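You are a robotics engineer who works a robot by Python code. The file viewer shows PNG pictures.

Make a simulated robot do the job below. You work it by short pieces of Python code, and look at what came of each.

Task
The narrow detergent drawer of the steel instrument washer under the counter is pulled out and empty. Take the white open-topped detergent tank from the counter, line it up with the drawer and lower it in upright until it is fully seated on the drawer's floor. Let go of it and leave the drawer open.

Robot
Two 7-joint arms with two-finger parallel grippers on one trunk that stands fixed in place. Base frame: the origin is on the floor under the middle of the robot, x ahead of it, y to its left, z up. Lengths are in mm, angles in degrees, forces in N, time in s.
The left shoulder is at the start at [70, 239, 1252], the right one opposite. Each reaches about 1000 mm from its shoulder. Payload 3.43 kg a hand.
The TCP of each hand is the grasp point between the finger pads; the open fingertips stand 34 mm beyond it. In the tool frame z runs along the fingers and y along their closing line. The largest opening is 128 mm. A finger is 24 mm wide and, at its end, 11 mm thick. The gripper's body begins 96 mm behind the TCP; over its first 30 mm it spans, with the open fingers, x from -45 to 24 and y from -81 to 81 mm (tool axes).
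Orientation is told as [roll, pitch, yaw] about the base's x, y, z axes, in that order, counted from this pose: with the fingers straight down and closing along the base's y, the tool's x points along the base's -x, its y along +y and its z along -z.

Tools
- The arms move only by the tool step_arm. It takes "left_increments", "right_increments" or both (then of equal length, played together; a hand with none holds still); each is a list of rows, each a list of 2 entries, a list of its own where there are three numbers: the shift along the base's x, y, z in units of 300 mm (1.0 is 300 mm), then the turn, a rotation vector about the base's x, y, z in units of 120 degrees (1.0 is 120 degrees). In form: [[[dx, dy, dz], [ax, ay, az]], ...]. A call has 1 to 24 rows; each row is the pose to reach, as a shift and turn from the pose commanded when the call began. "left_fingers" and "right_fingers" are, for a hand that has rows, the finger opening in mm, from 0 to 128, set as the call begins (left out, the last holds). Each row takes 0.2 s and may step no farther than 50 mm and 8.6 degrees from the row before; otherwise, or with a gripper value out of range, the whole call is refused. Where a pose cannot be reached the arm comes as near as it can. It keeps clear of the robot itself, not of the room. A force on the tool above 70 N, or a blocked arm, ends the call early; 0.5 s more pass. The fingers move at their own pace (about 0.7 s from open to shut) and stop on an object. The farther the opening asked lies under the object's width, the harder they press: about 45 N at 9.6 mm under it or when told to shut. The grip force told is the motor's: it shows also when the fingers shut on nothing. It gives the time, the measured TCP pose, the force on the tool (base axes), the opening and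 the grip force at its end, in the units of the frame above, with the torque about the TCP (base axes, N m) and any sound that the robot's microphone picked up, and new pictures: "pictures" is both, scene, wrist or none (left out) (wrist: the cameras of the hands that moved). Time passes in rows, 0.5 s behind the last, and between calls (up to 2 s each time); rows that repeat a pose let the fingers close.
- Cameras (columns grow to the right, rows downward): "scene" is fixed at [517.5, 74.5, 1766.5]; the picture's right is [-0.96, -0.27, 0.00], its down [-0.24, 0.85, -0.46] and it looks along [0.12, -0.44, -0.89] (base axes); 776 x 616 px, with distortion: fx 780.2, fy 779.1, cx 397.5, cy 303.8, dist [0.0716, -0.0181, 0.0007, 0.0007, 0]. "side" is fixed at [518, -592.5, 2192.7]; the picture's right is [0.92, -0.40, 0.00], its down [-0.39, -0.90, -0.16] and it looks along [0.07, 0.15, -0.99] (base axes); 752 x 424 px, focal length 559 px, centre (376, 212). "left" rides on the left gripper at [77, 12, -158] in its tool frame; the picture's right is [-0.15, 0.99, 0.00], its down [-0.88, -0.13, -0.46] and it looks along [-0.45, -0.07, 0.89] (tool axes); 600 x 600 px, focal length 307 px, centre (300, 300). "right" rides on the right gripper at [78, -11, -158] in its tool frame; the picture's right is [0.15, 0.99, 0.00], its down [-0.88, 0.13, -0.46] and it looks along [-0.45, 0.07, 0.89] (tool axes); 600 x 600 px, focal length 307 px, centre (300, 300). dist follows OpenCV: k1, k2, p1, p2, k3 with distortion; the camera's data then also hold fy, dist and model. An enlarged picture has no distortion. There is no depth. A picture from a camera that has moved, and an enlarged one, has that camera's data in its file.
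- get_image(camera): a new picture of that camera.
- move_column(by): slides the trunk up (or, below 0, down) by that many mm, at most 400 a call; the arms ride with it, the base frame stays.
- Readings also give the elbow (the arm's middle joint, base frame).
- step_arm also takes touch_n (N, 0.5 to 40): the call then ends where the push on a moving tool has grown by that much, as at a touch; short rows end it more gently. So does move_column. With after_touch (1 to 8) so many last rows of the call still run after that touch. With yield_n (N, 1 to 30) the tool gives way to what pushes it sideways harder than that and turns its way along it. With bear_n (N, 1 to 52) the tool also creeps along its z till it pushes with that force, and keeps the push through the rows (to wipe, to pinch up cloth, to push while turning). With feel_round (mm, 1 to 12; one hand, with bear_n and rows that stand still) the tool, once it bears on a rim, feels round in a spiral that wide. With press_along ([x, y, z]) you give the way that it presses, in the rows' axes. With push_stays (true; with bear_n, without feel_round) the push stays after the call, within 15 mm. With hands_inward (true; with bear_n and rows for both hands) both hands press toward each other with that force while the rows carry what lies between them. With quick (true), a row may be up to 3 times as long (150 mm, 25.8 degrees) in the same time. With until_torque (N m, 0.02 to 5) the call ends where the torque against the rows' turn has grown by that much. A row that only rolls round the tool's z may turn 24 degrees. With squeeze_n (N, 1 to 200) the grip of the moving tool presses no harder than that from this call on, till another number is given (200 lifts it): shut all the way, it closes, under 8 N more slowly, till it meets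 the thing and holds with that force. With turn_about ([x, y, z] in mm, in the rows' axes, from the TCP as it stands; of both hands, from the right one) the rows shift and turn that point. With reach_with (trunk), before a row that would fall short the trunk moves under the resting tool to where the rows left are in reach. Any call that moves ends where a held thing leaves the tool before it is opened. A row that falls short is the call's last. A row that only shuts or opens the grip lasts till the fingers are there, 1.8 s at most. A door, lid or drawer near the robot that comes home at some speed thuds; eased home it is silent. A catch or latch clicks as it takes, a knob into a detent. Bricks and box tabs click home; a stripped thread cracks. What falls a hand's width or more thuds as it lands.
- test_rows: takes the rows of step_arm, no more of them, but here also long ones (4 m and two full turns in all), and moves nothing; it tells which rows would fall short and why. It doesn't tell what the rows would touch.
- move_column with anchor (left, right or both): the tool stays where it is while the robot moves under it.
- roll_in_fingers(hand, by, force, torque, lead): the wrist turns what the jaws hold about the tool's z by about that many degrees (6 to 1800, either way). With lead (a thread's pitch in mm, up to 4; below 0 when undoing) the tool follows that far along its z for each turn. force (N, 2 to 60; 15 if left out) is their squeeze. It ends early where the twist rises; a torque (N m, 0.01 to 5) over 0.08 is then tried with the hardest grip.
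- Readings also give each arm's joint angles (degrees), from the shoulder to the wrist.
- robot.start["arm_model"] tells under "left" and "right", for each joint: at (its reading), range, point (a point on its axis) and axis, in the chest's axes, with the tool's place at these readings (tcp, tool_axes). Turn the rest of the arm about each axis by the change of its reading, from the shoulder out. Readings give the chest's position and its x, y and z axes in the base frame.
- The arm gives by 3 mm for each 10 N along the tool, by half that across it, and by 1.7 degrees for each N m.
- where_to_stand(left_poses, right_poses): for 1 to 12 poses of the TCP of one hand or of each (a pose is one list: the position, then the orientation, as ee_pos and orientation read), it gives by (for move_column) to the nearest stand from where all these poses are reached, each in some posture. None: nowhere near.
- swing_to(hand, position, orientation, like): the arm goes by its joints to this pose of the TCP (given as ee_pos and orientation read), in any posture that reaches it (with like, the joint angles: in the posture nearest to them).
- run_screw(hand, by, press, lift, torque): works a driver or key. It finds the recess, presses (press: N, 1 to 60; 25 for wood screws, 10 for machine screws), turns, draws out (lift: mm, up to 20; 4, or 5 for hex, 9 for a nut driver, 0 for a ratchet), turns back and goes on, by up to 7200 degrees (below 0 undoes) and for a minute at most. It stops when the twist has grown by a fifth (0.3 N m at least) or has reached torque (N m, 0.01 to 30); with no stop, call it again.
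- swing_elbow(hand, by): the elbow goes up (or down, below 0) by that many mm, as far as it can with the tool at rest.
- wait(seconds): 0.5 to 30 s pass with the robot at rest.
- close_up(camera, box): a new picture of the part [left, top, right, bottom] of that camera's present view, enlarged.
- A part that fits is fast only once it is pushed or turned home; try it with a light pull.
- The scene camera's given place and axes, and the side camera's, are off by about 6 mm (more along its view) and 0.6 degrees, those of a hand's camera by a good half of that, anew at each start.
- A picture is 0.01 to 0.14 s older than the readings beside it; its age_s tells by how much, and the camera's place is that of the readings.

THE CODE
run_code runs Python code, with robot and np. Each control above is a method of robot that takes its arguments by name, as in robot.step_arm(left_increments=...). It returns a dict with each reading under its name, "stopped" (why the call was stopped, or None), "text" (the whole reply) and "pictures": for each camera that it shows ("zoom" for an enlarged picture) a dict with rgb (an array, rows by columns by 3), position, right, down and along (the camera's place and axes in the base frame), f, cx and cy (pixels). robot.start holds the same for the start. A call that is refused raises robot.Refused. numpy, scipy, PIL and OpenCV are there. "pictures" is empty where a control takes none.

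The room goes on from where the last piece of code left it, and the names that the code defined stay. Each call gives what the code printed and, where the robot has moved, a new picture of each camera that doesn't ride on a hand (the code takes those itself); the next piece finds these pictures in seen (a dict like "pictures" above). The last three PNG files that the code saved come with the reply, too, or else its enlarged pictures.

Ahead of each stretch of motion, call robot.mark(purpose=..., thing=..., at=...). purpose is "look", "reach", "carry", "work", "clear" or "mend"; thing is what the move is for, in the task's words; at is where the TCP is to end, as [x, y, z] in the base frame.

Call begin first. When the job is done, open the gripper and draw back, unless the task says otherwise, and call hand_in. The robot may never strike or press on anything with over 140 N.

Request:
begin()

```text
The code runs in /workdir/runs/start0.
clock: 0.0
left_ee_pos: [648.3, -1.4, 1198.5]
left_orientation: [0.1, 0.0, 0.1]
left_ft_force: [0.2, 0.5, 0.4]
left_wrist_torque: [-0.01, 0.0, 0.0]
left_grip_width: 128.0
left_grip_force: 0.0
left_joint angles: [104.1, 10.7, -83.4, 74.9, -78.9, 102.3, -113.8]
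left_elbow: [485.0, 285.5, 1358.1]
right_ee_pos: [393.9, -456.3, 1173.8]
right_orientation: [0.1, 0.1, 0.0]
right_ft_force: [-0.3, 1.2, -0.3]
right_wrist_torque: [-0.01, -0.03, 0.03]
right_grip_width: 127.9
right_grip_force: 0.1
right_joint angles: [83.1, 80.7, -52.5, 125.4, -72.1, 115.2, -131.6]
right_elbow: [168.6, -657.4, 1261.6]
trunk travel left (down, up): [-732.0, 208.0]
chest position: [5.0, -2.8, 1250.7]
chest axes: [[1.0, 0.0, -0.0037], [0.0, 1.0, 0.0019], [0.0037, -0.0019, 1.0]]
at 0 s; pictures: scene, side
```

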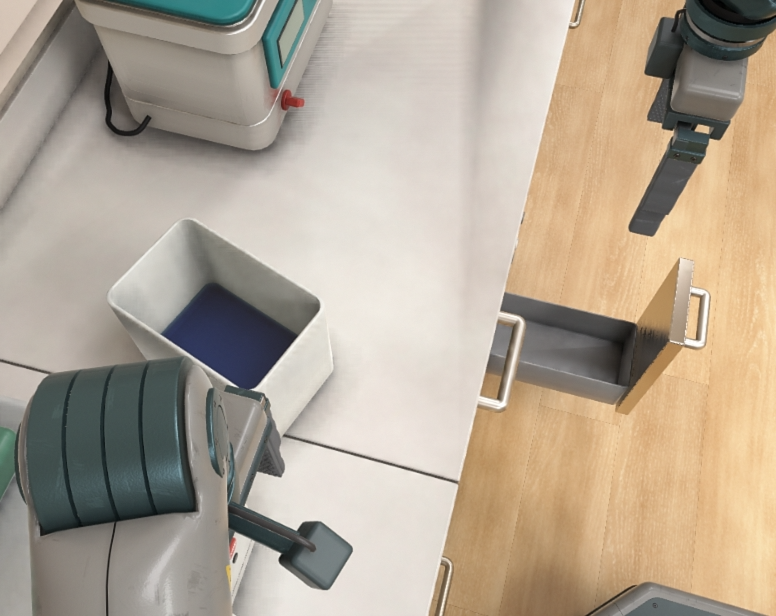

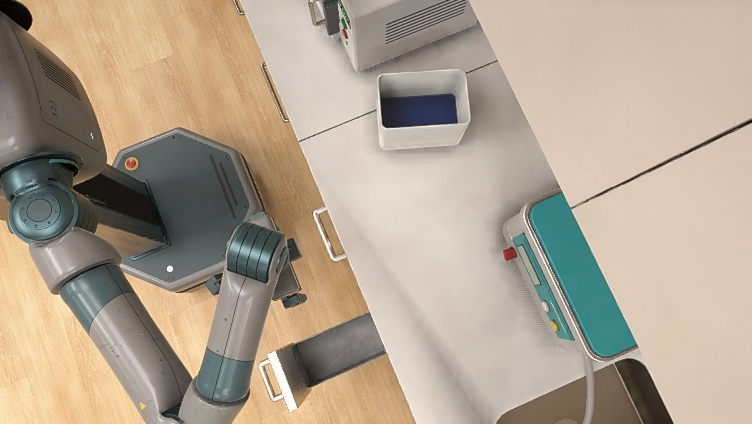

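```python
from PIL import Image
import json
print(robot.start.keys())
for k,v in robot.start.items():
    if k!='pictures': print(k, v)
P0=robot.start['pictures']
for k,v in P0.items():
    print(k,{a:b for a,b in v.items() if a!='rgb'})
def save(p,name):
    Image.fromarray(np.asarray(p['rgb']).astype(np.uint8)).save(name)
L0=robot.get_image(camera='left')['pictures']['left']; save(L0,'L0.png')
R0=robot.get_image(camera='right')['pictures']['right']; save(R0,'R0.png')
for v in (L0,R0): print({a:b for a,b in v.items() if a!='rgb'})
```

```text
dict_keys(['stopped', 'text', 'clock', 'left_ee_pos', 'left_orientation', 'left_ft_force', 'left_wrist_torque', 'left_grip_width', 'left_grip_force', 'left_joint angles', 'left_elbow', 'right_ee_pos', 'right_orientation', 'right_ft_force', 'right_wrist_torque', 'right_grip_width', 'right_grip_force', 'right_joint angles', 'right_elbow', 'trunk travel left (down, up)', 'chest position', 'chest axes', 'pictures', 'arm_model'])
stopped None
text clock: 0.0
left_ee_pos: [648.3, -1.4, 1198.5]
left_orientation: [0.1, 0.0, 0.1]
left_ft_force: [0.2, 0.5, 0.4]
left_wrist_torque: [-0.01, 0.0, 0.0]
left_grip_width: 128.0
left_grip_force: 0.0
left_joint angles: [104.1, 10.7, -83.4, 74.9, -78.9, 102.3, -113.8]
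left_elbow: [485.0, 285.5, 1358.1]
right_ee_pos: [393.9, -456.3, 1173.8]
right_orientation: [0.1, 0.1, 0.0]
right_ft_force: [-0.3, 1.2, -0.3]
right_wrist_torque: [-0.01, -0.03, 0.03]
right_grip_width: 127.9
right_grip_force: 0.1
right_joint angles: [83.1, 80.7, -52.5, 125.4, -72.1, 115.2, -131.6]
right_elbow: [168.6, -657.4, 1261.6]
trunk travel left (down, up): [-732.0, 208.0]
chest position: [5.0, -2.8, 1250.7]
chest axes: [[1.0, 0.0, -0.0037], [0.0, 1.0, 0.0019], [0.0037, -0.0019, 1.0]]
clock 0.0
left_ee_pos [648.3, -1.4, 1198.5]
left_orientation [0.1, 0.0, 0.1]
left_ft_force [0.2, 0.5, 0.4]
left_wrist_torque [-0.01, 0.0, 0.0]
left_grip_width 128.0
left_grip_force 0.0
left_joint angles [104.1, 10.7, -83.4, 74.9, -78.9, 102.3, -113.8]
left_elbow [485.0, 285.5, 1358.1]
right_ee_pos [393.9, -456.3, 1173.8]
right_orientation [0.1, 0.1, 0.0]
right_ft_force [-0.3, 1.2, -0.3]
right_wrist_torque [-0.01, -0.03, 0.03]
right_grip_width 127.9
right_grip_force 0.1
right_joint angles [83.1, 80.7, -52.5, 125.4, -72.1, 115.2, -131.6]
right_elbow [168.6, -657.4, 1261.6]
trunk travel left (down, up) [-732.0, 208.0]
chest position [5.0, -2.8, 1250.7]
chest axes [[1.0, 0.0, -0.0037], [0.0, 1.0, 0.0019], [0.0037, -0.0019, 1.0]]
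arm_model {'left': {'at': [104.12, 10.75, -83.36, 74.9, -78.89, 102.26, -113.78], 'range': [[-66.0, 170.0], [-23.0, 147.0], [-147.0, 147.0], [2.0, 144.0], [-164.0, 164.0], [-115.0, 115.0], [-172.0, 172.0]], 'point': [[65.4, 165.6, 0.3], [65.4, 241.8, 0.2], [187.7, 265.8, 31.4], [478.1, 290.0, 109.4], [549.2, 208.0, 139.1], [639.3, 3.6, 188.9], [639.6, 3.4, 133.9]], 'axis': [[0.0, -1.0, 0.0019], [-0.2476, 0.0018, 0.9689], [-0.9519, -0.1869, -0.2429], [0.2668, -0.1154, -0.9568], [-0.3936, 0.8932, -0.2174], [0.9147, 0.4042, 0.0049], [-0.0066, 0.0028, 1.0]], 'slides': [False, False, False, False, False, False, False], 'tcp': [640.8, 2.9, -47.1], 'tool_axes': [[-1.0, -0.0011, -0.0065], [-0.0011, 1.0, -0.0028], [0.0066, -0.0028, -1.0]]}, 'right': {'at': [83.07, 80.7, -52.49, 125.42, -72.14, 115.19, -131.63], 'range': [[-66.0, 170.0], [-23.0, 147.0], [-147.0, 147.0], [2.0, 144.0], [-164.0, 164.0], [-115.0, 115.0], [-172.0, 172.0]], 'point': [[65.4, -160.9, 0.9], [65.4, -237.1, 1.0], [86.0, -363.9, -1.1], [161.9, -655.7, 10.5], [246.7, -606.5, 65.8], [383.7, -451.5, 163.8], [384.0, -451.7, 108.8]], 'axis': [[0.0, -1.0, 0.0019], [-0.117, -0.0019, -0.9931], [0.1605, -0.9869, -0.0171], [-0.504, -0.0968, 0.8583], [0.5986, 0.6772, 0.4279], [-0.7472, 0.6645, -0.0064], [0.0064, -0.0024, -1.0]], 'slides': [False, False, False, False, False, False, False], 'tcp': [385.2, -452.1, -72.2], 'tool_axes': [[-1.0, 0.0003, -0.0064], [0.0003, 1.0, -0.0024], [0.0064, -0.0024, -1.0]]}}
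scene {'position': array([ 517.5,   74.5, 1766.5]), 'right': array([-0.9624, -0.2715,  0.    ]), 'down': array([-0.2412,  0.855 , -0.4591]), 'along': array([ 0.1246, -0.4419, -0.8884]), 'f': 780.2, 'cx': 397.5, 'cy': 303.8, 'fy': 779.1, 'dist': array([ 0.0716, -0.0181,  0.0007,  0.0007,  0.    ]), 'model': 'radial', 'age_s': 0.029}
right {'position': array([ 316. , -469.1, 1332.7]), 'right': array([-1.473e-01,  9.891e-01,  7.000e-04]), 'down': array([0.8813, 0.1309, 0.454 ]), 'along': array([ 0.4491,  0.0675, -0.891 ]), 'f': 306.7, 'cx': 300.0, 'cy': 300.0, 'age_s': 0.056}
left {'position': array([ 571.5,    9.1, 1358.7]), 'right': array([1.448e-01, 9.895e-01, 1.000e-04]), 'down': array([ 0.8807, -0.129 ,  0.4559]), 'along': array([ 0.451 , -0.0659, -0.8901]), 'f': 306.7, 'cx': 300.0, 'cy': 300.0, 'age_s': 0.048}
side {'position': array([ 518. , -592.5, 2192.7]), 'right': array([ 0.9166, -0.3997,  0.    ]), 'down': array([-0.3943, -0.9041, -0.1645]), 'along': array([ 0.0658,  0.1508, -0.9864]), 'f': 558.6, 'cx': 376.0, 'cy': 212.0, 'age_s': 0.03}
{'position': array([ 571.5,    9.1, 1358.7]), 'right': array([1.448e-01, 9.895e-01, 1.000e-04]), 'down': array([ 0.8807, -0.129 ,  0.4559]), 'along': array([ 0.451 , -0.0659, -0.8901]), 'f': 306.7, 'cx': 300.0, 'cy': 300.0, 'age_s': 0.048}
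{'position': array([ 316. , -469.1, 1332.7]), 'right': array([-1.473e-01,  9.891e-01,  7.000e-04]), 'down': array([0.8813, 0.1309, 0.454 ]), 'along': array([ 0.4491,  0.0675, -0.891 ]), 'f': 306.7, 'cx': 300.0, 'cy': 300.0, 'age_s': 0.056}
at 0 s; pictures: L0.png, R0.png
```

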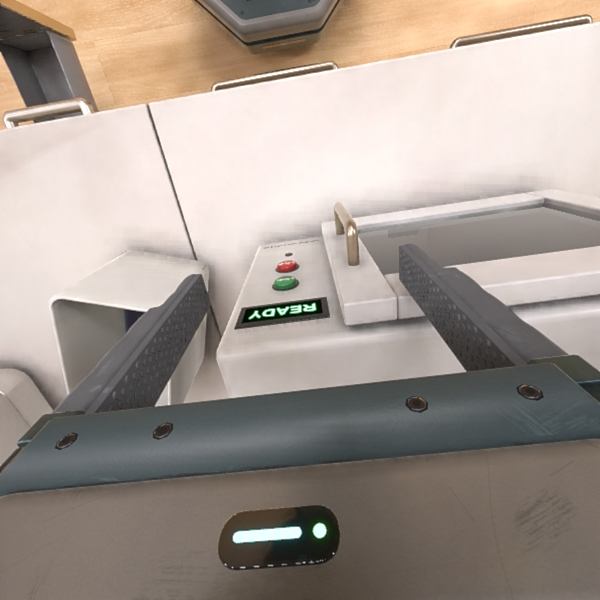

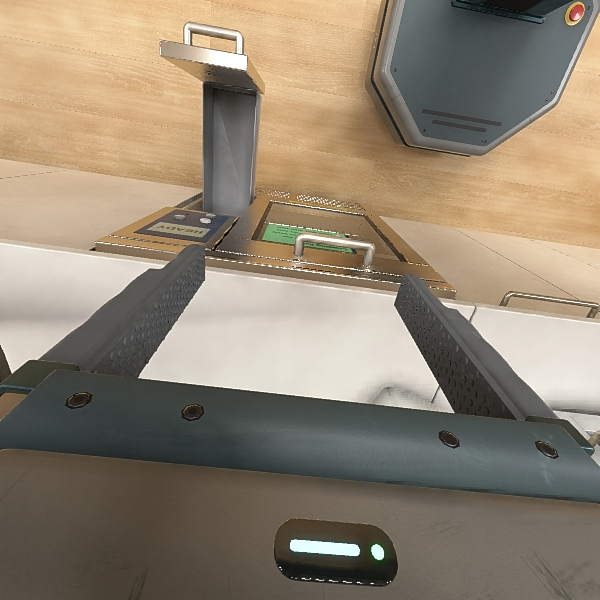

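```python
def zoom(cam,box,name):
    r=robot.close_up(camera=cam,box=box)
    p=r['pictures']['zoom']; save(p,name)
    print(name,p['rgb'].shape,{a:b for a,b in p.items() if a!='rgb'})
    return p
Zs_t=zoom('scene',[90,195,350,455],'Zs_t.png')
Zd_t=zoom('side',[360,50,490,170],'Zd_t.png')
Zl_t=zoom('left',[30,230,230,430],'Zl_t.png')
```

```text
Zs_t.png (616, 776, 3) {'position': array([ 517.5,   74.5, 1766.5]), 'right': array([-0.9624, -0.2715,  0.    ]), 'down': array([-0.2412,  0.855 , -0.4591]), 'along': array([ 0.1246, -0.4419, -0.8884]), 'f': 1849.3, 'cx': 804.9, 'cy': 257.9, 'age_s': 0.029}
Zd_t.png (424, 752, 3) {'position': array([ 518. , -592.5, 2192.7]), 'right': array([ 0.9166, -0.3997,  0.    ]), 'down': array([-0.3943, -0.9041, -0.1645]), 'along': array([ 0.0658,  0.1508, -0.9864]), 'f': 1973.7, 'cx': 202.9, 'cy': 572.4, 'age_s': 0.03}
Zl_t.png (600, 600, 3) {'position': array([ 571.5,    9.1, 1358.7]), 'right': array([1.448e-01, 9.895e-01, 1.000e-04]), 'down': array([ 0.8807, -0.129 ,  0.4559]), 'along': array([ 0.451 , -0.0659, -0.8901]), 'f': 920.1, 'cx': 810.0, 'cy': 210.0, 'age_s': 0.048}
at 0 s; pictures: Zs_t.png, Zd_t.png, Zl_t.png
```

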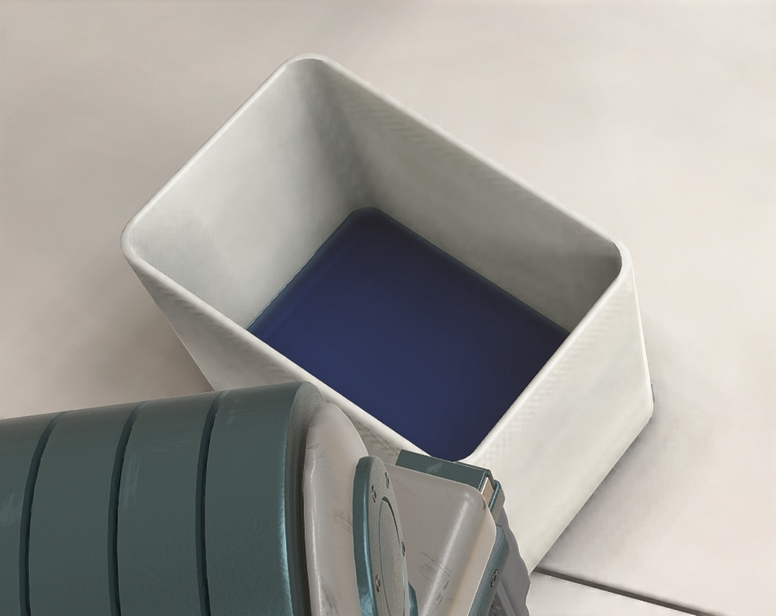

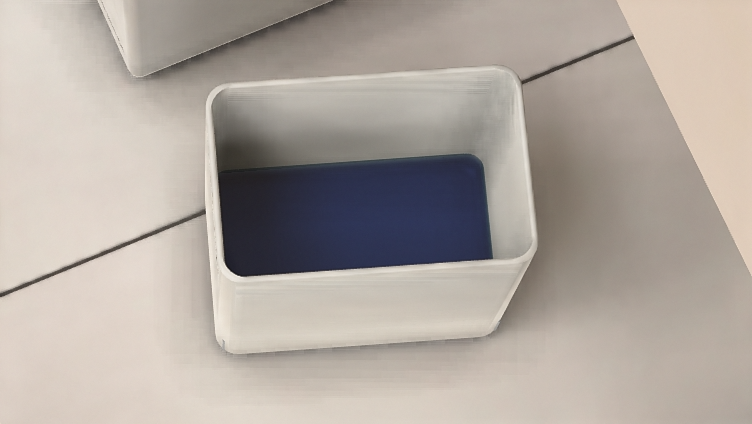

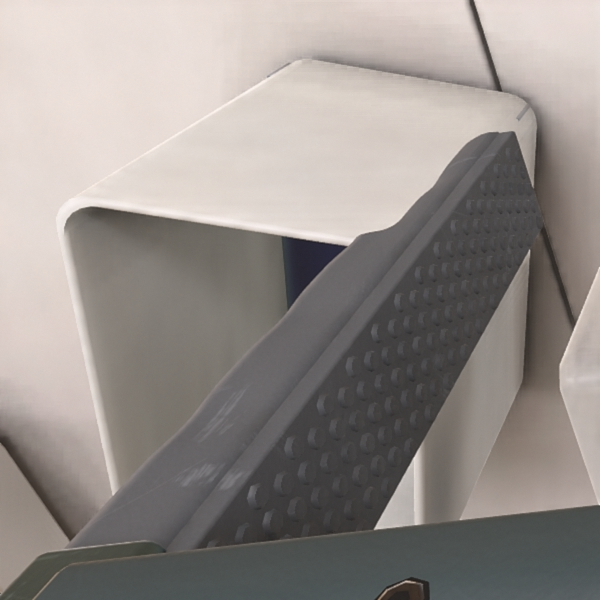

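```python
Zs_d=zoom('scene',[470,230,730,440],'Zs_d.png')
Zd_d=zoom('side',[250,295,400,420],'Zd_d.png')
Zr_d=zoom('right',[120,10,340,260],'Zr_d.png')
```

```text
Zs_d.png (616, 776, 3) {'position': array([ 517.5,   74.5, 1766.5]), 'right': array([-0.9624, -0.2715,  0.    ]), 'down': array([-0.2412,  0.855 , -0.4591]), 'along': array([ 0.1246, -0.4419, -0.8884]), 'f': 2290.5, 'cx': -200.0, 'cy': 216.6, 'age_s': 0.029}
Zd_d.png (424, 752, 3) {'position': array([ 518. , -592.5, 2192.7]), 'right': array([ 0.9166, -0.3997,  0.    ]), 'down': array([-0.3943, -0.9041, -0.1645]), 'along': array([ 0.0658,  0.1508, -0.9864]), 'f': 1894.7, 'cx': 549.0, 'cy': -281.5, 'age_s': 0.03}
Zr_d.png (600, 600, 3) {'position': array([ 316. , -469.1, 1332.7]), 'right': array([-1.473e-01,  9.891e-01,  7.000e-04]), 'down': array([0.8813, 0.1309, 0.454 ]), 'along': array([ 0.4491,  0.0675, -0.891 ]), 'f': 736.1, 'cx': 468.0, 'cy': 696.0, 'age_s': 0.056}
at 0 s; pictures: Zs_d.png, Zd_d.png, Zr_d.png
```

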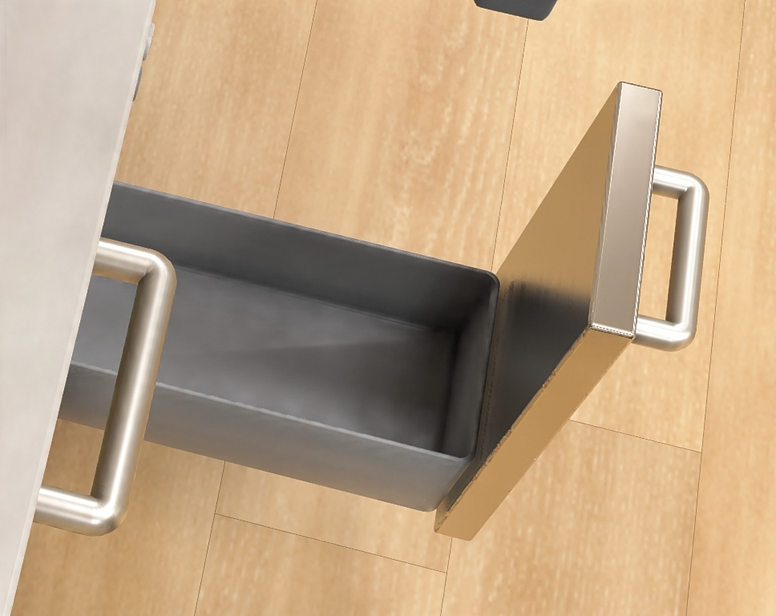

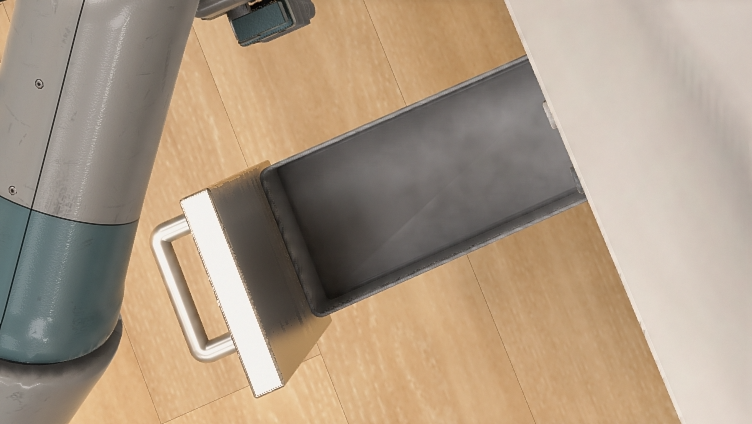

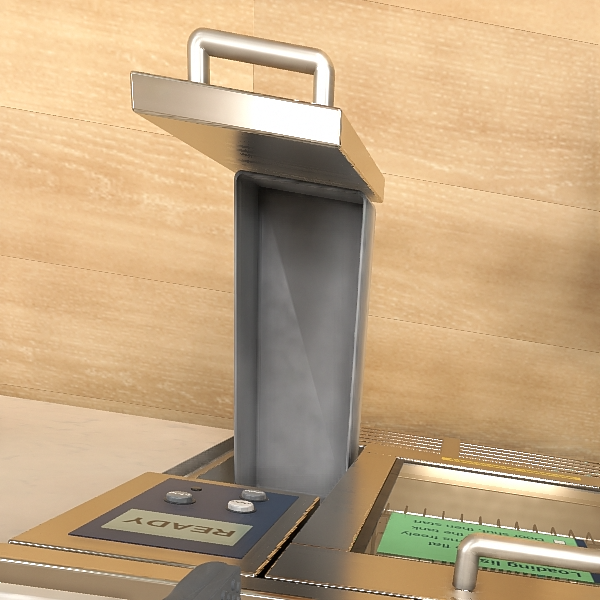

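```python
import cv2
def ray(p,u,v):
    if 'dist' in p:
        K=np.array([[p['f'],0,p['cx']],[0,p['fy'],p['cy']],[0,0,1]])
        x,y=cv2.undistortPoints(np.array([[[u,v]]],float),K,np.array(p['dist']))[0,0]
    else:
        x=(u-p['cx'])/p['f']; y=(v-p['cy'])/p['f']
    d=np.array(p['along'])+x*np.array(p['right'])+y*np.array(p['down'])
    return np.array(p['position'],float), d/np.linalg.norm(d)
def tri(*obs):
    A=np.zeros((3,3));b=np.zeros(3);rs=[]
    for p,u,v in obs:
        o,d=ray(p,u,v); M=np.eye(3)-np.outer(d,d); A+=M;b+=M@o; rs.append((o,M))
    X=np.linalg.solve(A,b)
    return X.round(1),[round(float(np.linalg.norm(M@(X-o))),1) for o,M in rs]
def atz(p,u,v,z):
    o,d=ray(p,u,v); return (o+d*(z-o[2])/d[2]).round(1)
def proj(p,X):
    q=np.array(X,float)-p['position']; z=q@p['along']
    return np.stack([p['cx']+p['f']*(q@p['right'])/z, p['cy']+p['f']*(q@p['down'])/z],-1)
print('A',tri((Zs_t,305,45),(Zd_t,540,261)))
print('B',tri((Zs_t,113,243),(Zd_t,519,64)))
print('C',tri((Zs_t,640,252),(Zd_t,221,282)), tri((Zs_t,640,252),(Zd_t,221,282),(Zl_t,52,198)))
print('D',tri((Zs_t,455,475),(Zd_t,205,83)))
print('Cbot',tri((Zs_t,659,405),(Zd_t,218,355),(Zl_t,295,55)))
print('front top corners')
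print(tri((Zs_d,620,82),(Zd_d,283,386),(Zr_d,133,110)))
print(tri((Zs_d,662,90),(Zd_d,255,398),(Zr_d,131,72)))
print(tri((Zs_d,633,337),(Zd_d,181,200),(Zr_d,341,108)))
print(tri((Zs_d,588,326),(Zd_d,208,189),(Zr_d,339,146)))
print('tray rim')
print(tri((Zs_d,501,274),(Zd_d,316,320),(Zr_d,234,170)))
print(tri((Zs_d,474,462),(Zd_d,258,171),(Zr_d,368,194)))
print('tray floor')
print(tri((Zs_d,458,333),(Zd_d,328,298),(Zr_d,260,188)))
print('handle of door', tri((Zs_d,160,265),(P0['side'],333,259),(R0,301,238)),tri((Zs_d,108,515),(P0['side'],315,212),(R0,371,247)))
```

```text
A (array([ 861.9, -323.7, 1054.6]), [6.6, 6.6])
B (array([ 902.3, -205.2, 1055.5]), [5.7, 5.7])
C (array([ 679.9, -261.3, 1058.8]), [6.0, 6.0]) (array([ 675.8, -263. , 1073.1]), [10.9, 5.1, 6.8])
D (array([ 720.2, -143.1, 1061.6]), [5.4, 5.4])
Cbot (array([ 677.4, -261.6,  908.7]), [12.2, 5.9, 7.4])
front top corners
(array([ 205.4, -774.4,  530.8]), [16.5, 9.5, 9.7])
(array([ 180.4, -773.4,  534.4]), [16.4, 8.9, 10.0])
(array([ 179.1, -598.7,  528.7]), [15.0, 6.3, 10.6])
(array([ 204.8, -599.4,  526.7]), [15.4, 7.5, 9.4])
tray rim
(array([ 209.7, -757.6,  282.7]), [17.3, 9.5, 10.5])
(array([ 210.6, -602.9,  288.6]), [15.9, 7.4, 9.5])
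tray floor
(array([ 214.6, -750.4,  190.3]), [18.9, 10.3, 11.2])
handle of door (array([ 472.5, -443.3,  768.7]), [9.7, 8.6, 1.3]) (array([ 472.4, -311. ,  766.9]), [7.1, 4.0, 3.5])
at 0 s; pictures: none, as the robot has not moved
```

```python
Za=zoom('scene',[600,100,776,250],'Za.png')
Zb=zoom('side',[200,200,380,330],'Zb.png')
Zc=zoom('left',[0,0,180,180],'Zc.png')
```

```text
Za.png (616, 776, 3) {'position': array([ 517.5,   74.5, 1766.5]), 'right': array([-0.9624, -0.2715,  0.    ]), 'down': array([-0.2412,  0.855 , -0.4591]), 'along': array([ 0.1246, -0.4419, -0.8884]), 'f': 3219.1, 'cx': -793.9, 'cy': 834.7, 'age_s': 0.029}
Zb.png (424, 752, 3) {'position': array([ 518. , -592.5, 2192.7]), 'right': array([ 0.9166, -0.3997,  0.    ]), 'down': array([-0.3943, -0.9041, -0.1645]), 'along': array([ 0.0658,  0.1508, -0.9864]), 'f': 1821.9, 'cx': 656.5, 'cy': 39.1, 'age_s': 0.03}
Zc.png (600, 600, 3) {'position': array([ 571.5,    9.1, 1358.7]), 'right': array([1.448e-01, 9.895e-01, 1.000e-04]), 'down': array([ 0.8807, -0.129 ,  0.4559]), 'along': array([ 0.451 , -0.0659, -0.8901]), 'f': 1022.4, 'cx': 1000.0, 'cy': 1000.0, 'age_s': 0.048}
at 0 s; pictures: Za.png, Zb.png, Zc.png
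```

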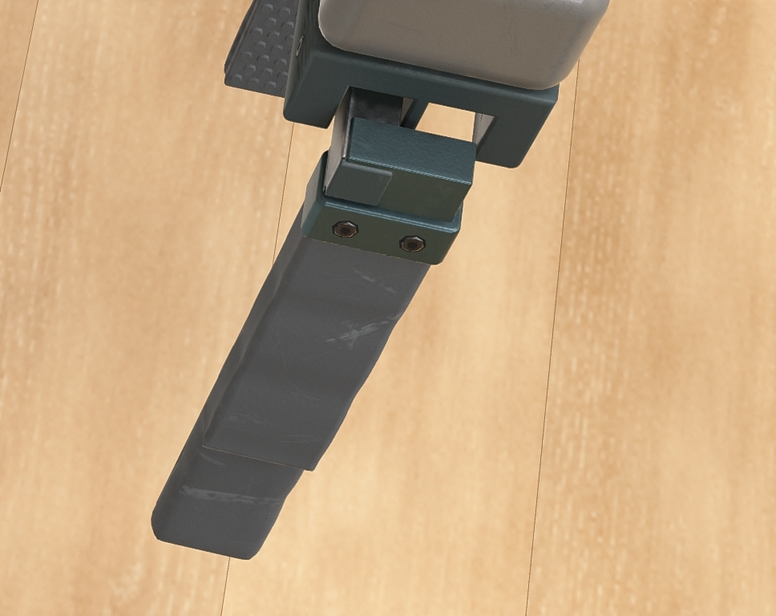

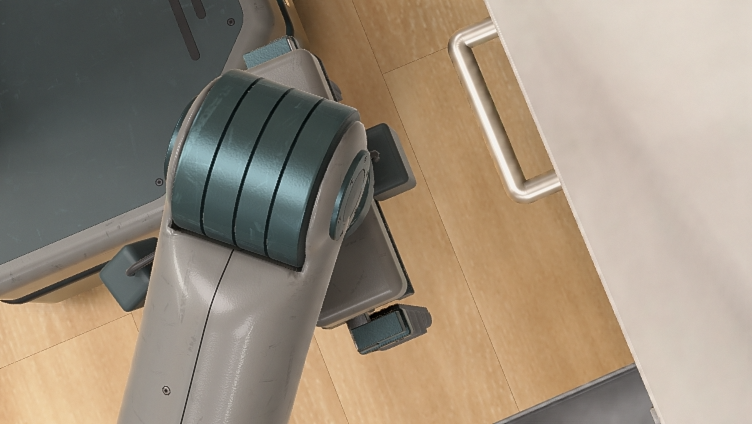

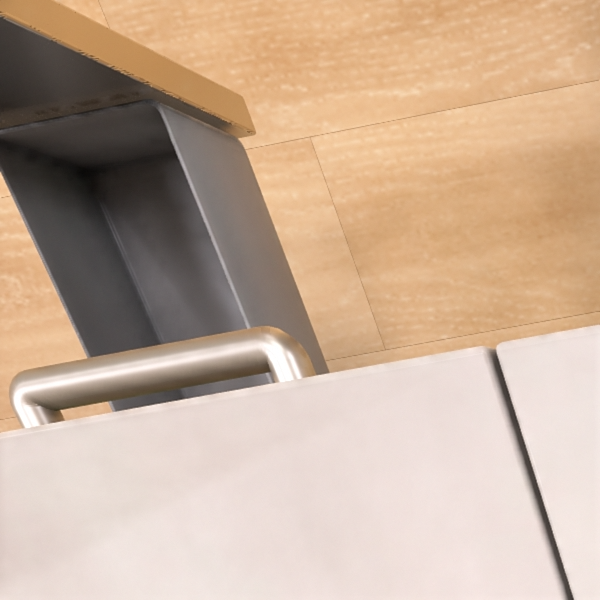

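```python
Ze=zoom('right',[350,0,600,250],'Ze.png')
Zf=zoom('right',[270,170,520,420],'Zf.png')
Zg=zoom('side',[90,110,330,300],'Zg.png')
```

```text
Ze.png (600, 600, 3) {'position': array([ 316. , -469.1, 1332.7]), 'right': array([-1.473e-01,  9.891e-01,  7.000e-04]), 'down': array([0.8813, 0.1309, 0.454 ]), 'along': array([ 0.4491,  0.0675, -0.891 ]), 'f': 736.1, 'cx': -120.0, 'cy': 720.0, 'age_s': 0.056}
Zf.png (600, 600, 3) {'position': array([ 316. , -469.1, 1332.7]), 'right': array([-1.473e-01,  9.891e-01,  7.000e-04]), 'down': array([0.8813, 0.1309, 0.454 ]), 'along': array([ 0.4491,  0.0675, -0.891 ]), 'f': 736.1, 'cx': 72.0, 'cy': 312.0, 'age_s': 0.056}
Zg.png (424, 752, 3) {'position': array([ 518. , -592.5, 2192.7]), 'right': array([ 0.9166, -0.3997,  0.    ]), 'down': array([-0.3943, -0.9041, -0.1645]), 'along': array([ 0.0658,  0.1508, -0.9864]), 'f': 1246.5, 'cx': 746.4, 'cy': 227.6, 'age_s': 0.03}
at 0 s; pictures: Ze.png, Zf.png, Zg.png
```

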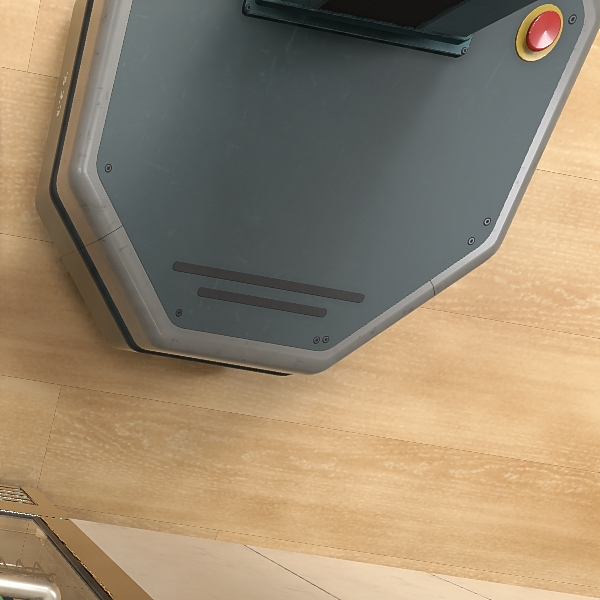

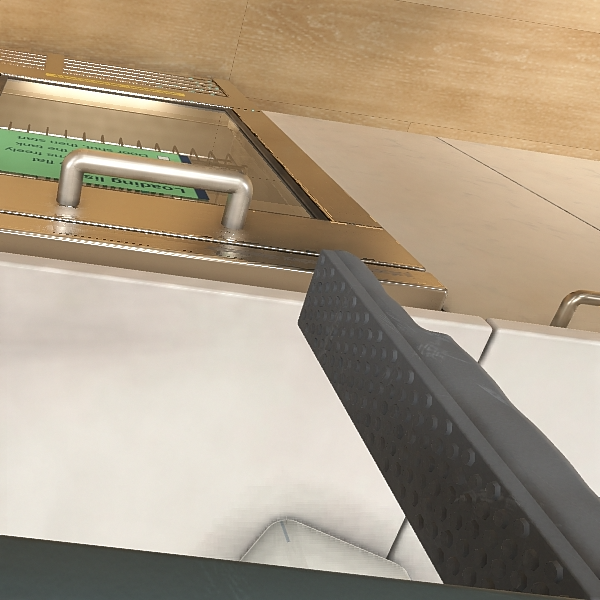

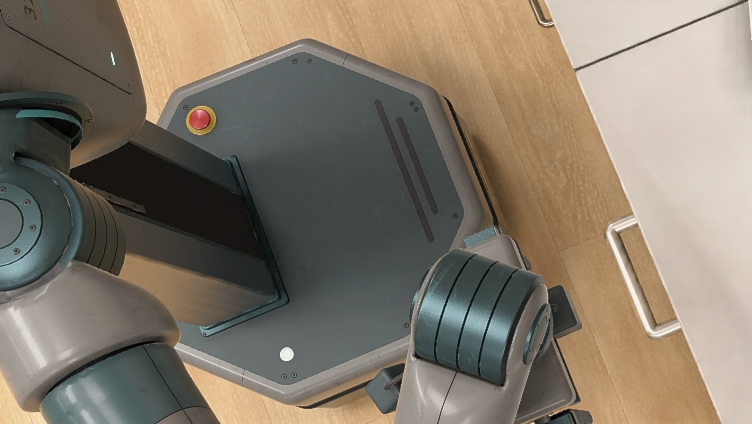

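```python
Zh=zoom('side',[270,0,500,150],'Zh.png')
Zi=zoom('scene',[200,370,510,616],'Zi.png')
Zj=zoom('left',[170,0,410,240],'Zj.png')
```

```text
Zh.png (424, 752, 3) {'position': array([ 518. , -592.5, 2192.7]), 'right': array([ 0.9166, -0.3997,  0.    ]), 'down': array([-0.3943, -0.9041, -0.1645]), 'along': array([ 0.0658,  0.1508, -0.9864]), 'f': 1579.0, 'cx': 350.6, 'cy': 599.3, 'age_s': 0.03}
Zi.png (616, 776, 3) {'position': array([ 517.5,   74.5, 1766.5]), 'right': array([-0.9624, -0.2715,  0.    ]), 'down': array([-0.2412,  0.855 , -0.4591]), 'along': array([ 0.1246, -0.4419, -0.8884]), 'f': 1960.5, 'cx': 493.9, 'cy': -163.4, 'age_s': 0.029}
Zj.png (600, 600, 3) {'position': array([ 571.5,    9.1, 1358.7]), 'right': array([1.448e-01, 9.895e-01, 1.000e-04]), 'down': array([ 0.8807, -0.129 ,  0.4559]), 'along': array([ 0.451 , -0.0659, -0.8901]), 'f': 766.8, 'cx': 325.0, 'cy': 750.0, 'age_s': 0.048}
at 0 s; pictures: Zh.png, Zi.png, Zj.png
```

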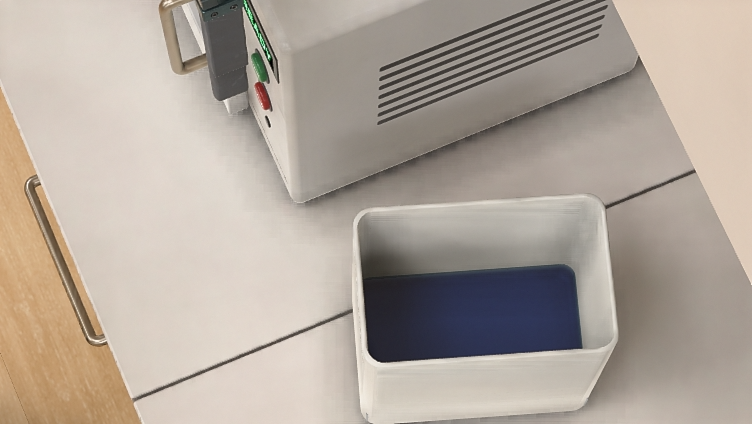

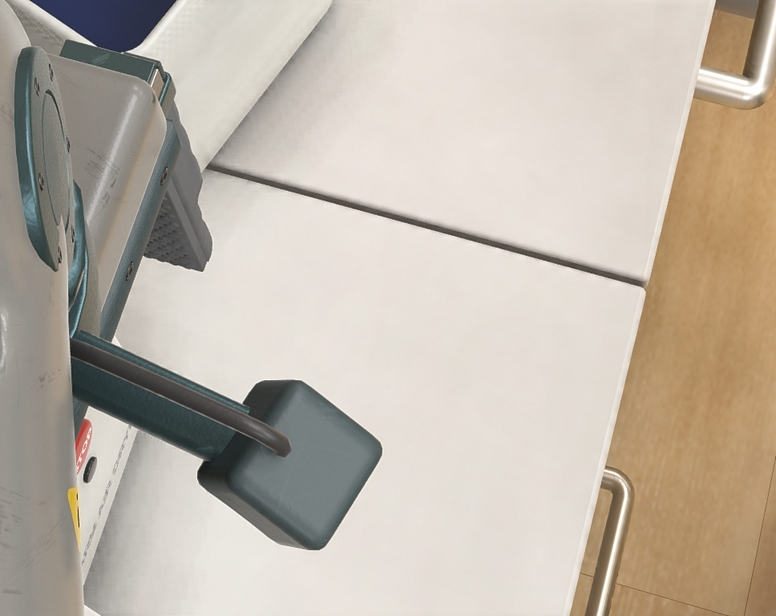

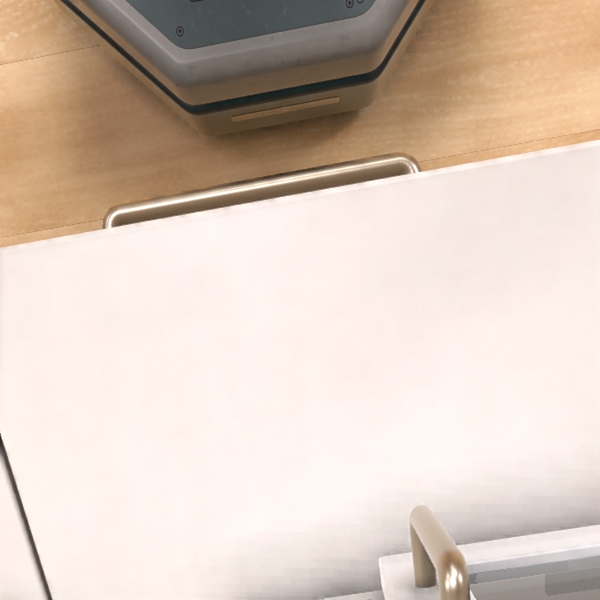

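```python
from scipy.optimize import least_squares
from scipy.spatial.transform import Rotation as Rot
for p in (Zs_t,Zs_d,Za,Zi): p['cam']='scene'
for p in (Zd_t,Zd_d,Zb,Zg,Zh,P0['side']): p['cam']='side'
for p in (Zl_t,Zc,Zj,L0): p['cam']='left'
for p in (Zr_d,Ze,Zf,R0): p['cam']='right'
P0['scene']['cam']='scene'
cams=['scene','side','left','right']
def corr(p,c):
    M=np.array([p['right'],p['down'],p['along']],float).T
    q=dict(p); M2=M@Rot.from_rotvec(np.radians(c[3:])).as_matrix()
    q['position']=np.array(p['position'])+M@c[:3]; q['right'],q['down'],q['along']=M2.T
    return q
pts={
'A':[(Zs_t,305,45),(Zd_t,540,261)],
'B':[(Zs_t,113,243),(Zd_t,519,64)],
'C':[(Zs_t,640,252),(Zd_t,221,282),(Zl_t,52,198)],
'f1':[(Zs_d,620,82),(Zd_d,283,386),(Zr_d,133,110)],
'f2':[(Zs_d,662,90),(Zd_d,255,398),(Zr_d,131,72)],
'f3':[(Zs_d,633,337),(Zd_d,181,200),(Zr_d,341,108)],
'f4':[(Zs_d,588,326),(Zd_d,208,189),(Zr_d,339,146)],
'fb':[(Zs_d,435,532),(Zd_d,269,161),(Zr_d,383,203),(Zc,256,133)],
'seam':[(Zi,645,284),(Zh,133,400),(Zc,492,348),(Zf,492,323)],
's1':[(Ze,179,313),(Zg,455.5,216),(Zj,180,31)],
's2':[(Ze,316.5,340),(Zg,415.5,109.5),(Zj,349.5,3.5)],
's3':[(Ze,487,221.5),(Zg,294.5,61)],
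's4':[(Ze,108,168),(Zg,406.5,325),(Zb,159.5,182)],
's5':[(Ze,572.5,19.5),(Zg,185.5,107.5)],
'floorT':[(Zb,385,73),(Zc,385,349),(Ze,61,386)],
}
def solve(pts,extra=None):
    names=list(pts)
    X0=np.array([tri(*pts[n])[0] for n in names])
    def res(x):
        C={c:x[6*i:6*i+6] for i,c in enumerate(cams)}
        X=dict(zip(names,x[24:].reshape(-1,3))); r=[]
        for n in names:
            for p,u,v in pts[n]:
                s=2.5 if n in 'ABCD' else 1.2
                r+=list((proj(corr(p,C[p['cam']]),X[n])-[u+.5,v+.5])/s)
        for c in cams:
            k=1 if c in('scene','side') else .55
            r+=list(C[c]/(k*np.array([4,4,6,.4,.4,.4])))
        if extra: r+=extra(X,C)
        return np.array(r)
    s=least_squares(res,np.r_[np.zeros(24),X0.ravel()],loss='soft_l1',f_scale=2)
    C={c:s.x[6*i:6*i+6] for i,c in enumerate(cams)}; X=dict(zip(names,s.x[24:].reshape(-1,3)))
    for c in cams: print(c,C[c].round(2))
    for n in names: print(n,X[n].round(1),[(proj(corr(p,C[p['cam']]),X[n])-[u+.5,v+.5]).round(1).tolist() for p,u,v in pts[n]])
    return C,X
def extra(X,C):
    r=[(X['A'][2]-X['B'][2]),(X['A'][2]-X['C'][2])]
    r+=[X['f1'][2]-X[k][2] for k in('f2','f3','f4')]
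    r+=[X['s1'][2]-X[k][2] for k in('s2','s3','s4','s5')]
    r+=list(X['fb'][:2]-X['f4'][:2])
    return r
C,X=solve(pts,extra)
# right fingertip check
print(proj(corr(Za,C['scene']),[[393.9+12,-456.3+64,1139.8],[393.9-12,-456.3+64,1139.8],[393.9+12,-456.3+75,1139.8],[393.9-12,-456.3+75,1139.8],[393.9+12,-456.3-64,1139.8]]).round(0))
print(proj(Za,[[393.9+12,-456.3+64,1139.8],[393.9-12,-456.3+64,1139.8],[393.9+12,-456.3+75,1139.8],[393.9-12,-456.3+75,1139.8],[393.9+12,-456.3-64,1139.8]]).round(0))
print(proj(corr(Zi,C['scene']),[[648.3-12,-1.4-64,1164.5]]),proj(Zi,[[648.3-12,-1.4-64,1164.5]]))
print(proj(corr(Zh,C['side']),[[648.3-12,-1.4-75,1164.5],[648.3+12,-1.4-75,1164.5]]),proj(Zh,[[648.3-12,-1.4-75,1164.5],[648.3+12,-1.4-75,1164.5]]))
```

```text
scene [ 5.33 -5.36 -1.47  0.27  0.65  0.12]
side [ 0.9   2.23 -1.34  0.08 -0.01 -0.44]
left [ 1.41 -1.46  0.65  0.13  0.01  0.05]
right [ 0.38  1.94  2.08 -0.25 -0.33  0.01]
A [ 849.8 -328.4 1072.8] [[0.1, -1.0], [-0.6, -0.9]]
B [ 889.5 -211.8 1072.7] [[-0.6, -0.4], [-0.8, 0.3]]
C [ 671.6 -267.6 1073.1] [[0.7, 0.5], [1.0, 0.7], [0.4, -0.0]]
f1 [ 206.8 -771.3  559. ] [[0.1, -0.2], [0.8, -0.4], [0.3, -0.7]]
f2 [ 181.6 -771.5  559.4] [[-0.7, 0.7], [0.5, 0.4], [-0.1, -0.8]]
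f3 [ 181.5 -598.8  558.9] [[-0.1, -0.2], [-1.5, 0.4], [0.0, 1.0]]
f4 [ 207.2 -599.   558.7] [[0.7, -0.2], [0.1, -0.7], [-0.1, 0.2]]
fb [ 206.9 -598.8  206. ] [[0.1, 0.1], [-0.5, -0.0], [0.0, -0.3], [-0.3, 1.0]]
seam [ 501.1 -168.7  911. ] [[0.1, -0.0], [-1.7, -0.2], [-0.2, 1.1], [0.3, -0.8]]
s1 [232.7 -98.7 255.7] [[0.0, -0.4], [-0.5, -0.6], [-0.3, 0.5]]
s2 [236.8  87.6 255.7] [[0.0, -0.2], [0.4, -0.4], [-0.1, -0.1]]
s3 [ 85.3 239.3 255.7] [[-0.0, -0.1], [0.1, -0.1]]
s4 [ 100.8 -231.   255.7] [[0.0, 0.4], [-0.4, 0.2], [-0.1, 0.1]]
s5 [-101.6  235.8  255.8] [[-0.3, -0.2], [-0.2, -0.5]]
floorT [ 402.2 -301.   672.3] [[6.3, 1.6], [0.8, -121.0], [-0.2, 93.9]]
[[146. 510.]
 [249. 533.]
 [140. 548.]
 [243. 571.]
 [214.  99.]]
[[212. 472.]
 [316. 495.]
 [206. 510.]
 [310. 534.]
 [280.  60.]]
[[210.58767742 274.38878544]] [[249.09357992 247.36396905]]
[[213.27926951 103.96799382]
 [245.06553593  91.38289367]] [[210.11687485 105.2646925 ]
 [241.85564384  92.40640919]]
at 0 s; pictures: none, as the robot has not moved
```

```python
pts.pop('floorT')
def extra2(X,C):
    r=extra(X,C)
    r+=list((proj(corr(Za,C['scene']),[393.9,-456.3+75,1140.5])-[205,550])/6)
    r+=list((proj(corr(Za,C['scene']),[393.9+11.5,-456.3-64,1140.5])-[224,86])/6)
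    r+=list((proj(corr(Zi,C['scene']),[648.3-11.5,-1.4-64,1165])-[204,271])/4)
    r+=list((proj(corr(Zh,C['side']),[648.3,-1.4-75,1165])-[231,96])/3)
    return r
C,X=solve(pts,extra2)
def cc(p): return corr(p,C[p['cam']])
def T(*obs): return tri(*[(cc(p),u,v) for p,u,v in obs])
print('Cbot',T((Zs_t,659,405),(Zd_t,218,355),(Zl_t,295,55)))
print('rim',T((Zs_d,501,274),(Zd_d,316,320),(Zr_d,234,170)),T((Zs_d,474,462),(Zd_d,258,171),(Zr_d,368,194),(Zc,158,98)))
print('floor',T((Zs_d,458,333),(Zd_d,328,298),(Zr_d,260,188),(Zc,90,172)))
print('liquid corner A', atz(cc(Zs_t),365,202,950), 'B', atz(cc(Zd_t),484,153,950))
print('door handle', T((Zs_d,160,265),(Zb,521,192),(Zf,76,162),(Zc,25,388)),T((Zs_d,108,515),(Zb,458,44),(Zf,243,184),(Zc,275,345)))
print('autoclave bottom', T((Zh,295,204),(L0,263,238)), 'top', T((Zh,287,45),(L0,217,358)))
print('autoclave handle',T((Zh,165,5),(L0,352,230)))
for u,v in [(505,0),(680,424)]: print('edge',atz(cc(Zd_d),u,v,910))
print('washer top corner',atz(cc(R0),93,250,850),atz(cc(Zf),446,290,850))
print('buttons',T((Zd_d,546,115),(Zr_d,241,505)),T((Zd_d,574,181),(Zr_d,180,496)))
print('ultrasonic',T((P0['scene'],287,100),(P0['side'],506,254)),T((P0['scene'],238,20),(P0['side'],531,208)))
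Zd_t2=zoom('side',[370,62,478,134],'Zd_t2.png'); Zd_t2['cam']='side'
Zr_d2=zoom('right',[170,70,290,190],'Zr_d2.png'); Zr_d2['cam']='right'
Zr_d3=zoom('right',[150,150,280,280],'Zr_d3.png'); Zr_d3['cam']='right'
```

```text
scene [ 4.57 -3.89  2.89  0.26  0.7   0.09]
side [ 0.03  1.48  2.75  0.1  -0.03 -0.51]
left [ 1.11 -1.85  2.28  0.18  0.07 -0.03]
right [ 0.4   1.09  4.03 -0.27 -0.22  0.01]
A [ 848.2 -326.5 1072.3] [[-0.1, -1.2], [-1.0, -0.9]]
B [ 887.5 -210.4 1072.3] [[-0.9, -0.3], [-1.1, 0.7]]
C [ 671.2 -266.1 1072.7] [[-0.1, 0.3], [2.1, 0.1], [0.1, -1.2]]
f1 [ 207.8 -768.9  559.4] [[0.2, -0.2], [0.9, -0.4], [0.3, -0.6]]
f2 [ 182.7 -769.1  559.8] [[-0.6, 0.7], [0.6, 0.4], [-0.0, -0.7]]
f3 [ 182.5 -597.   559.3] [[0.1, -0.2], [-1.2, 0.5], [0.2, 1.2]]
f4 [ 208.  -597.1  559.2] [[0.9, -0.1], [0.3, -0.6], [0.0, 0.5]]
fb [ 207.9 -596.9  207.9] [[-0.3, 0.0], [-0.2, 0.2], [-0.3, -0.1], [-0.1, 0.1]]
seam [ 501.3 -168.4  910.2] [[0.1, -0.2], [-0.5, 0.3], [0.2, 0.2], [0.1, 0.1]]
s1 [233.2 -98.5 258.3] [[-0.1, -0.2], [-0.2, -0.4], [-0.2, 0.1]]
s2 [237.   87.1 258.3] [[-0.2, 0.0], [0.6, -0.2], [0.1, -0.4]]
s3 [ 85.6 238.5 258.3] [[0.0, -0.1], [0.2, -0.1]]
s4 [ 101.6 -230.3  258.3] [[0.1, 0.4], [-0.3, 0.3], [-0.1, 0.1]]
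s5 [-100.6  234.8  258.3] [[-0.3, -0.2], [-0.1, -0.5]]
Cbot (array([ 671.4, -263.8,  911.7]), [1.1, 1.2, 0.5])
rim (array([ 213. , -750.8,  325.5]), [0.5, 0.8, 1.3]) (array([ 213.5, -601. ,  327.1]), [1.8, 0.5, 0.1, 1.5])
floor (array([ 217. , -745.4,  228.3]), [2.4, 2.3, 2.1, 2.6])
liquid corner A [ 841.4 -315.5  950. ] B [ 881.5 -215.6  950. ]
door handle (array([ 467.8, -445. ,  790.1]), [1.7, 1.2, 1.3, 3.2]) (array([ 466.8, -317.9,  788.6]), [0.9, 1.8, 1.4, 0.7])
autoclave bottom (array([690.2, -60.7, 908.6]), [4.1, 4.1]) top (array([ 695.3,  -65.7, 1183.3]), [0.8, 0.8])
autoclave handle (array([ 640. ,   44.2, 1100.2]), [0.8, 0.8])
edge [ 501.5 -559.3  910. ]
edge [ 500.4 -852.7  910. ]
washer top corner [ 522.5 -779.9  850. ] [ 506.3 -169.6  850. ]
buttons (array([ 494. , -647.2,  675.6]), [0.7, 0.7]) (array([ 494.6, -702.1,  671.5]), [1.1, 1.1])
ultrasonic (array([ 835.8, -600.3,  955.9]), [7.7, 7.7]) (array([ 859.7, -540.3, 1141.3]), [2.9, 2.9])
Zd_t2.png (424, 752, 3) {'position': array([ 518. , -592.5, 2192.7]), 'right': array([ 0.9166, -0.3997,  0.    ]), 'down': array([-0.3943, -0.9041, -0.1645]), 'along': array([ 0.0658,  0.1508, -0.9864]), 'f': 3289.5, 'cx': 93.3, 'cy': 883.3, 'age_s': 0.03}
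Zr_d2.png (600, 600, 3) {'position': array([ 316. , -469.1, 1332.7]), 'right': array([-1.473e-01,  9.891e-01,  7.000e-04]), 'down': array([0.8813, 0.1309, 0.454 ]), 'along': array([ 0.4491,  0.0675, -0.891 ]), 'f': 1533.6, 'cx': 650.0, 'cy': 1150.0, 'age_s': 0.056}
Zr_d3.png (600, 600, 3) {'position': array([ 316. , -469.1, 1332.7]), 'right': array([-1.473e-01,  9.891e-01,  7.000e-04]), 'down': array([0.8813, 0.1309, 0.454 ]), 'along': array([ 0.4491,  0.0675, -0.891 ]), 'f': 1415.6, 'cx': 692.3, 'cy': 692.3, 'age_s': 0.056}
at 0 s; pictures: Zd_t2.png, Zr_d2.png, Zr_d3.png
```

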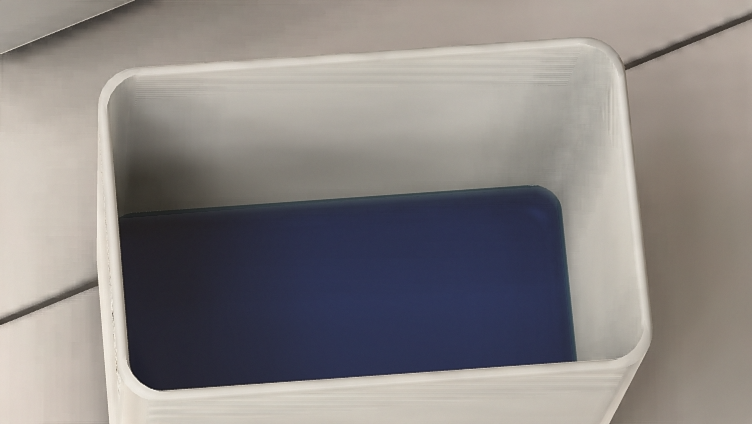

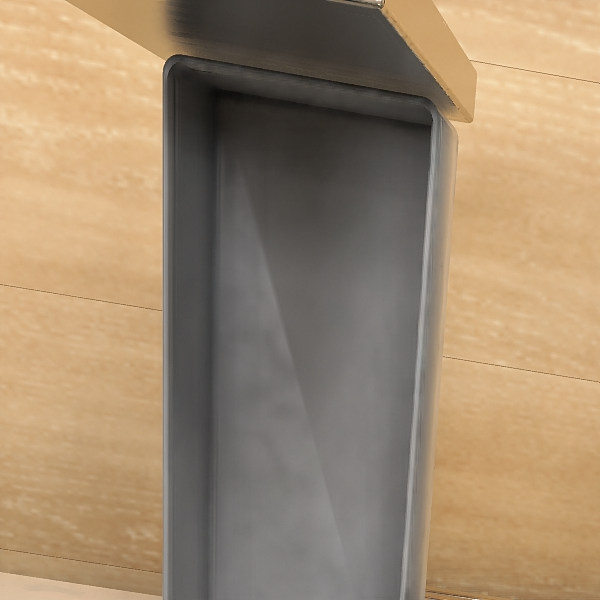

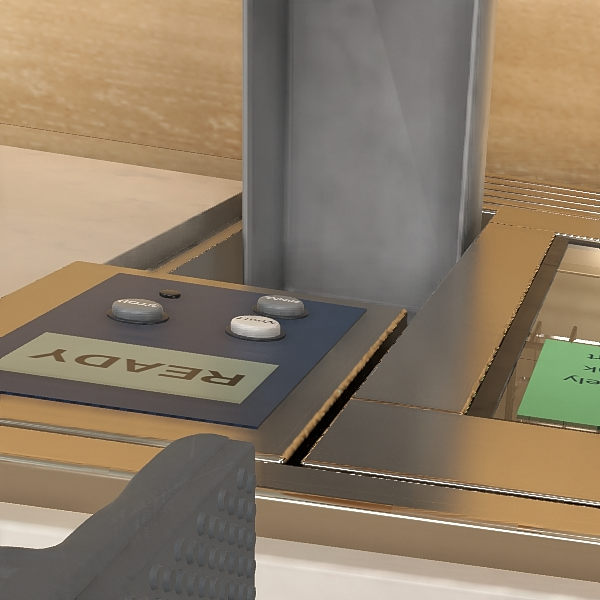

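```python
def rect(p,z,c,ang,w,h,s=3,grid=20):
    q=cc(p); a=np.radians(ang); e1=np.array([np.cos(a),np.sin(a),0]); e2=np.array([-np.sin(a),np.cos(a),0])
    U,V=np.meshgrid((np.arange(int(w*s))+.5)/s-w/2, h/2-(np.arange(int(h*s))+.5)/s)
    W=np.array([c[0],c[1],z])+U[...,None]*e1+V[...,None]*e2
    uv=(proj(q,W)-.5).astype(np.float32)
    im=cv2.remap(np.asarray(p['rgb']).astype(np.uint8),uv[...,0],uv[...,1],cv2.INTER_LINEAR)
    raw=im.copy()
    if grid:
        for g in np.arange(-400,401,grid):
            x=int((g+w/2)*s); y=int((h/2-g)*s)
            if 0<=x<im.shape[1]: im[::4,x]=(255,0,0); cv2.putText(im,str(g),(x+1,10),0,.35,(255,0,0))
            if 0<=y<im.shape[0]: im[y,::4]=(255,0,0); cv2.putText(im,str(g),(1,y-1),0,.35,(255,0,0))
    return im
tc=(X['B']+X['C'])/2; ang=np.degrees(np.arctan2(*(X['A']-X['C'])[[1,0]])); print(tc,ang)
Image.fromarray(np.hstack([rect(Zs_t,1072.4,tc,ang,230,170),rect(Zd_t2,1072.4,tc,ang,230,170)])).save('rt.png')
Image.fromarray(np.vstack([rect(p,326,(360,-677),0,360,190,s=2.5) for p in (Zs_d,Zd_d,Zr_d)])).save('rd.png')
```

```text
[ 779.39662696 -238.25841246 1072.46317385] -18.854908756631723
at 0 s; pictures: rt.png, rd.png
```

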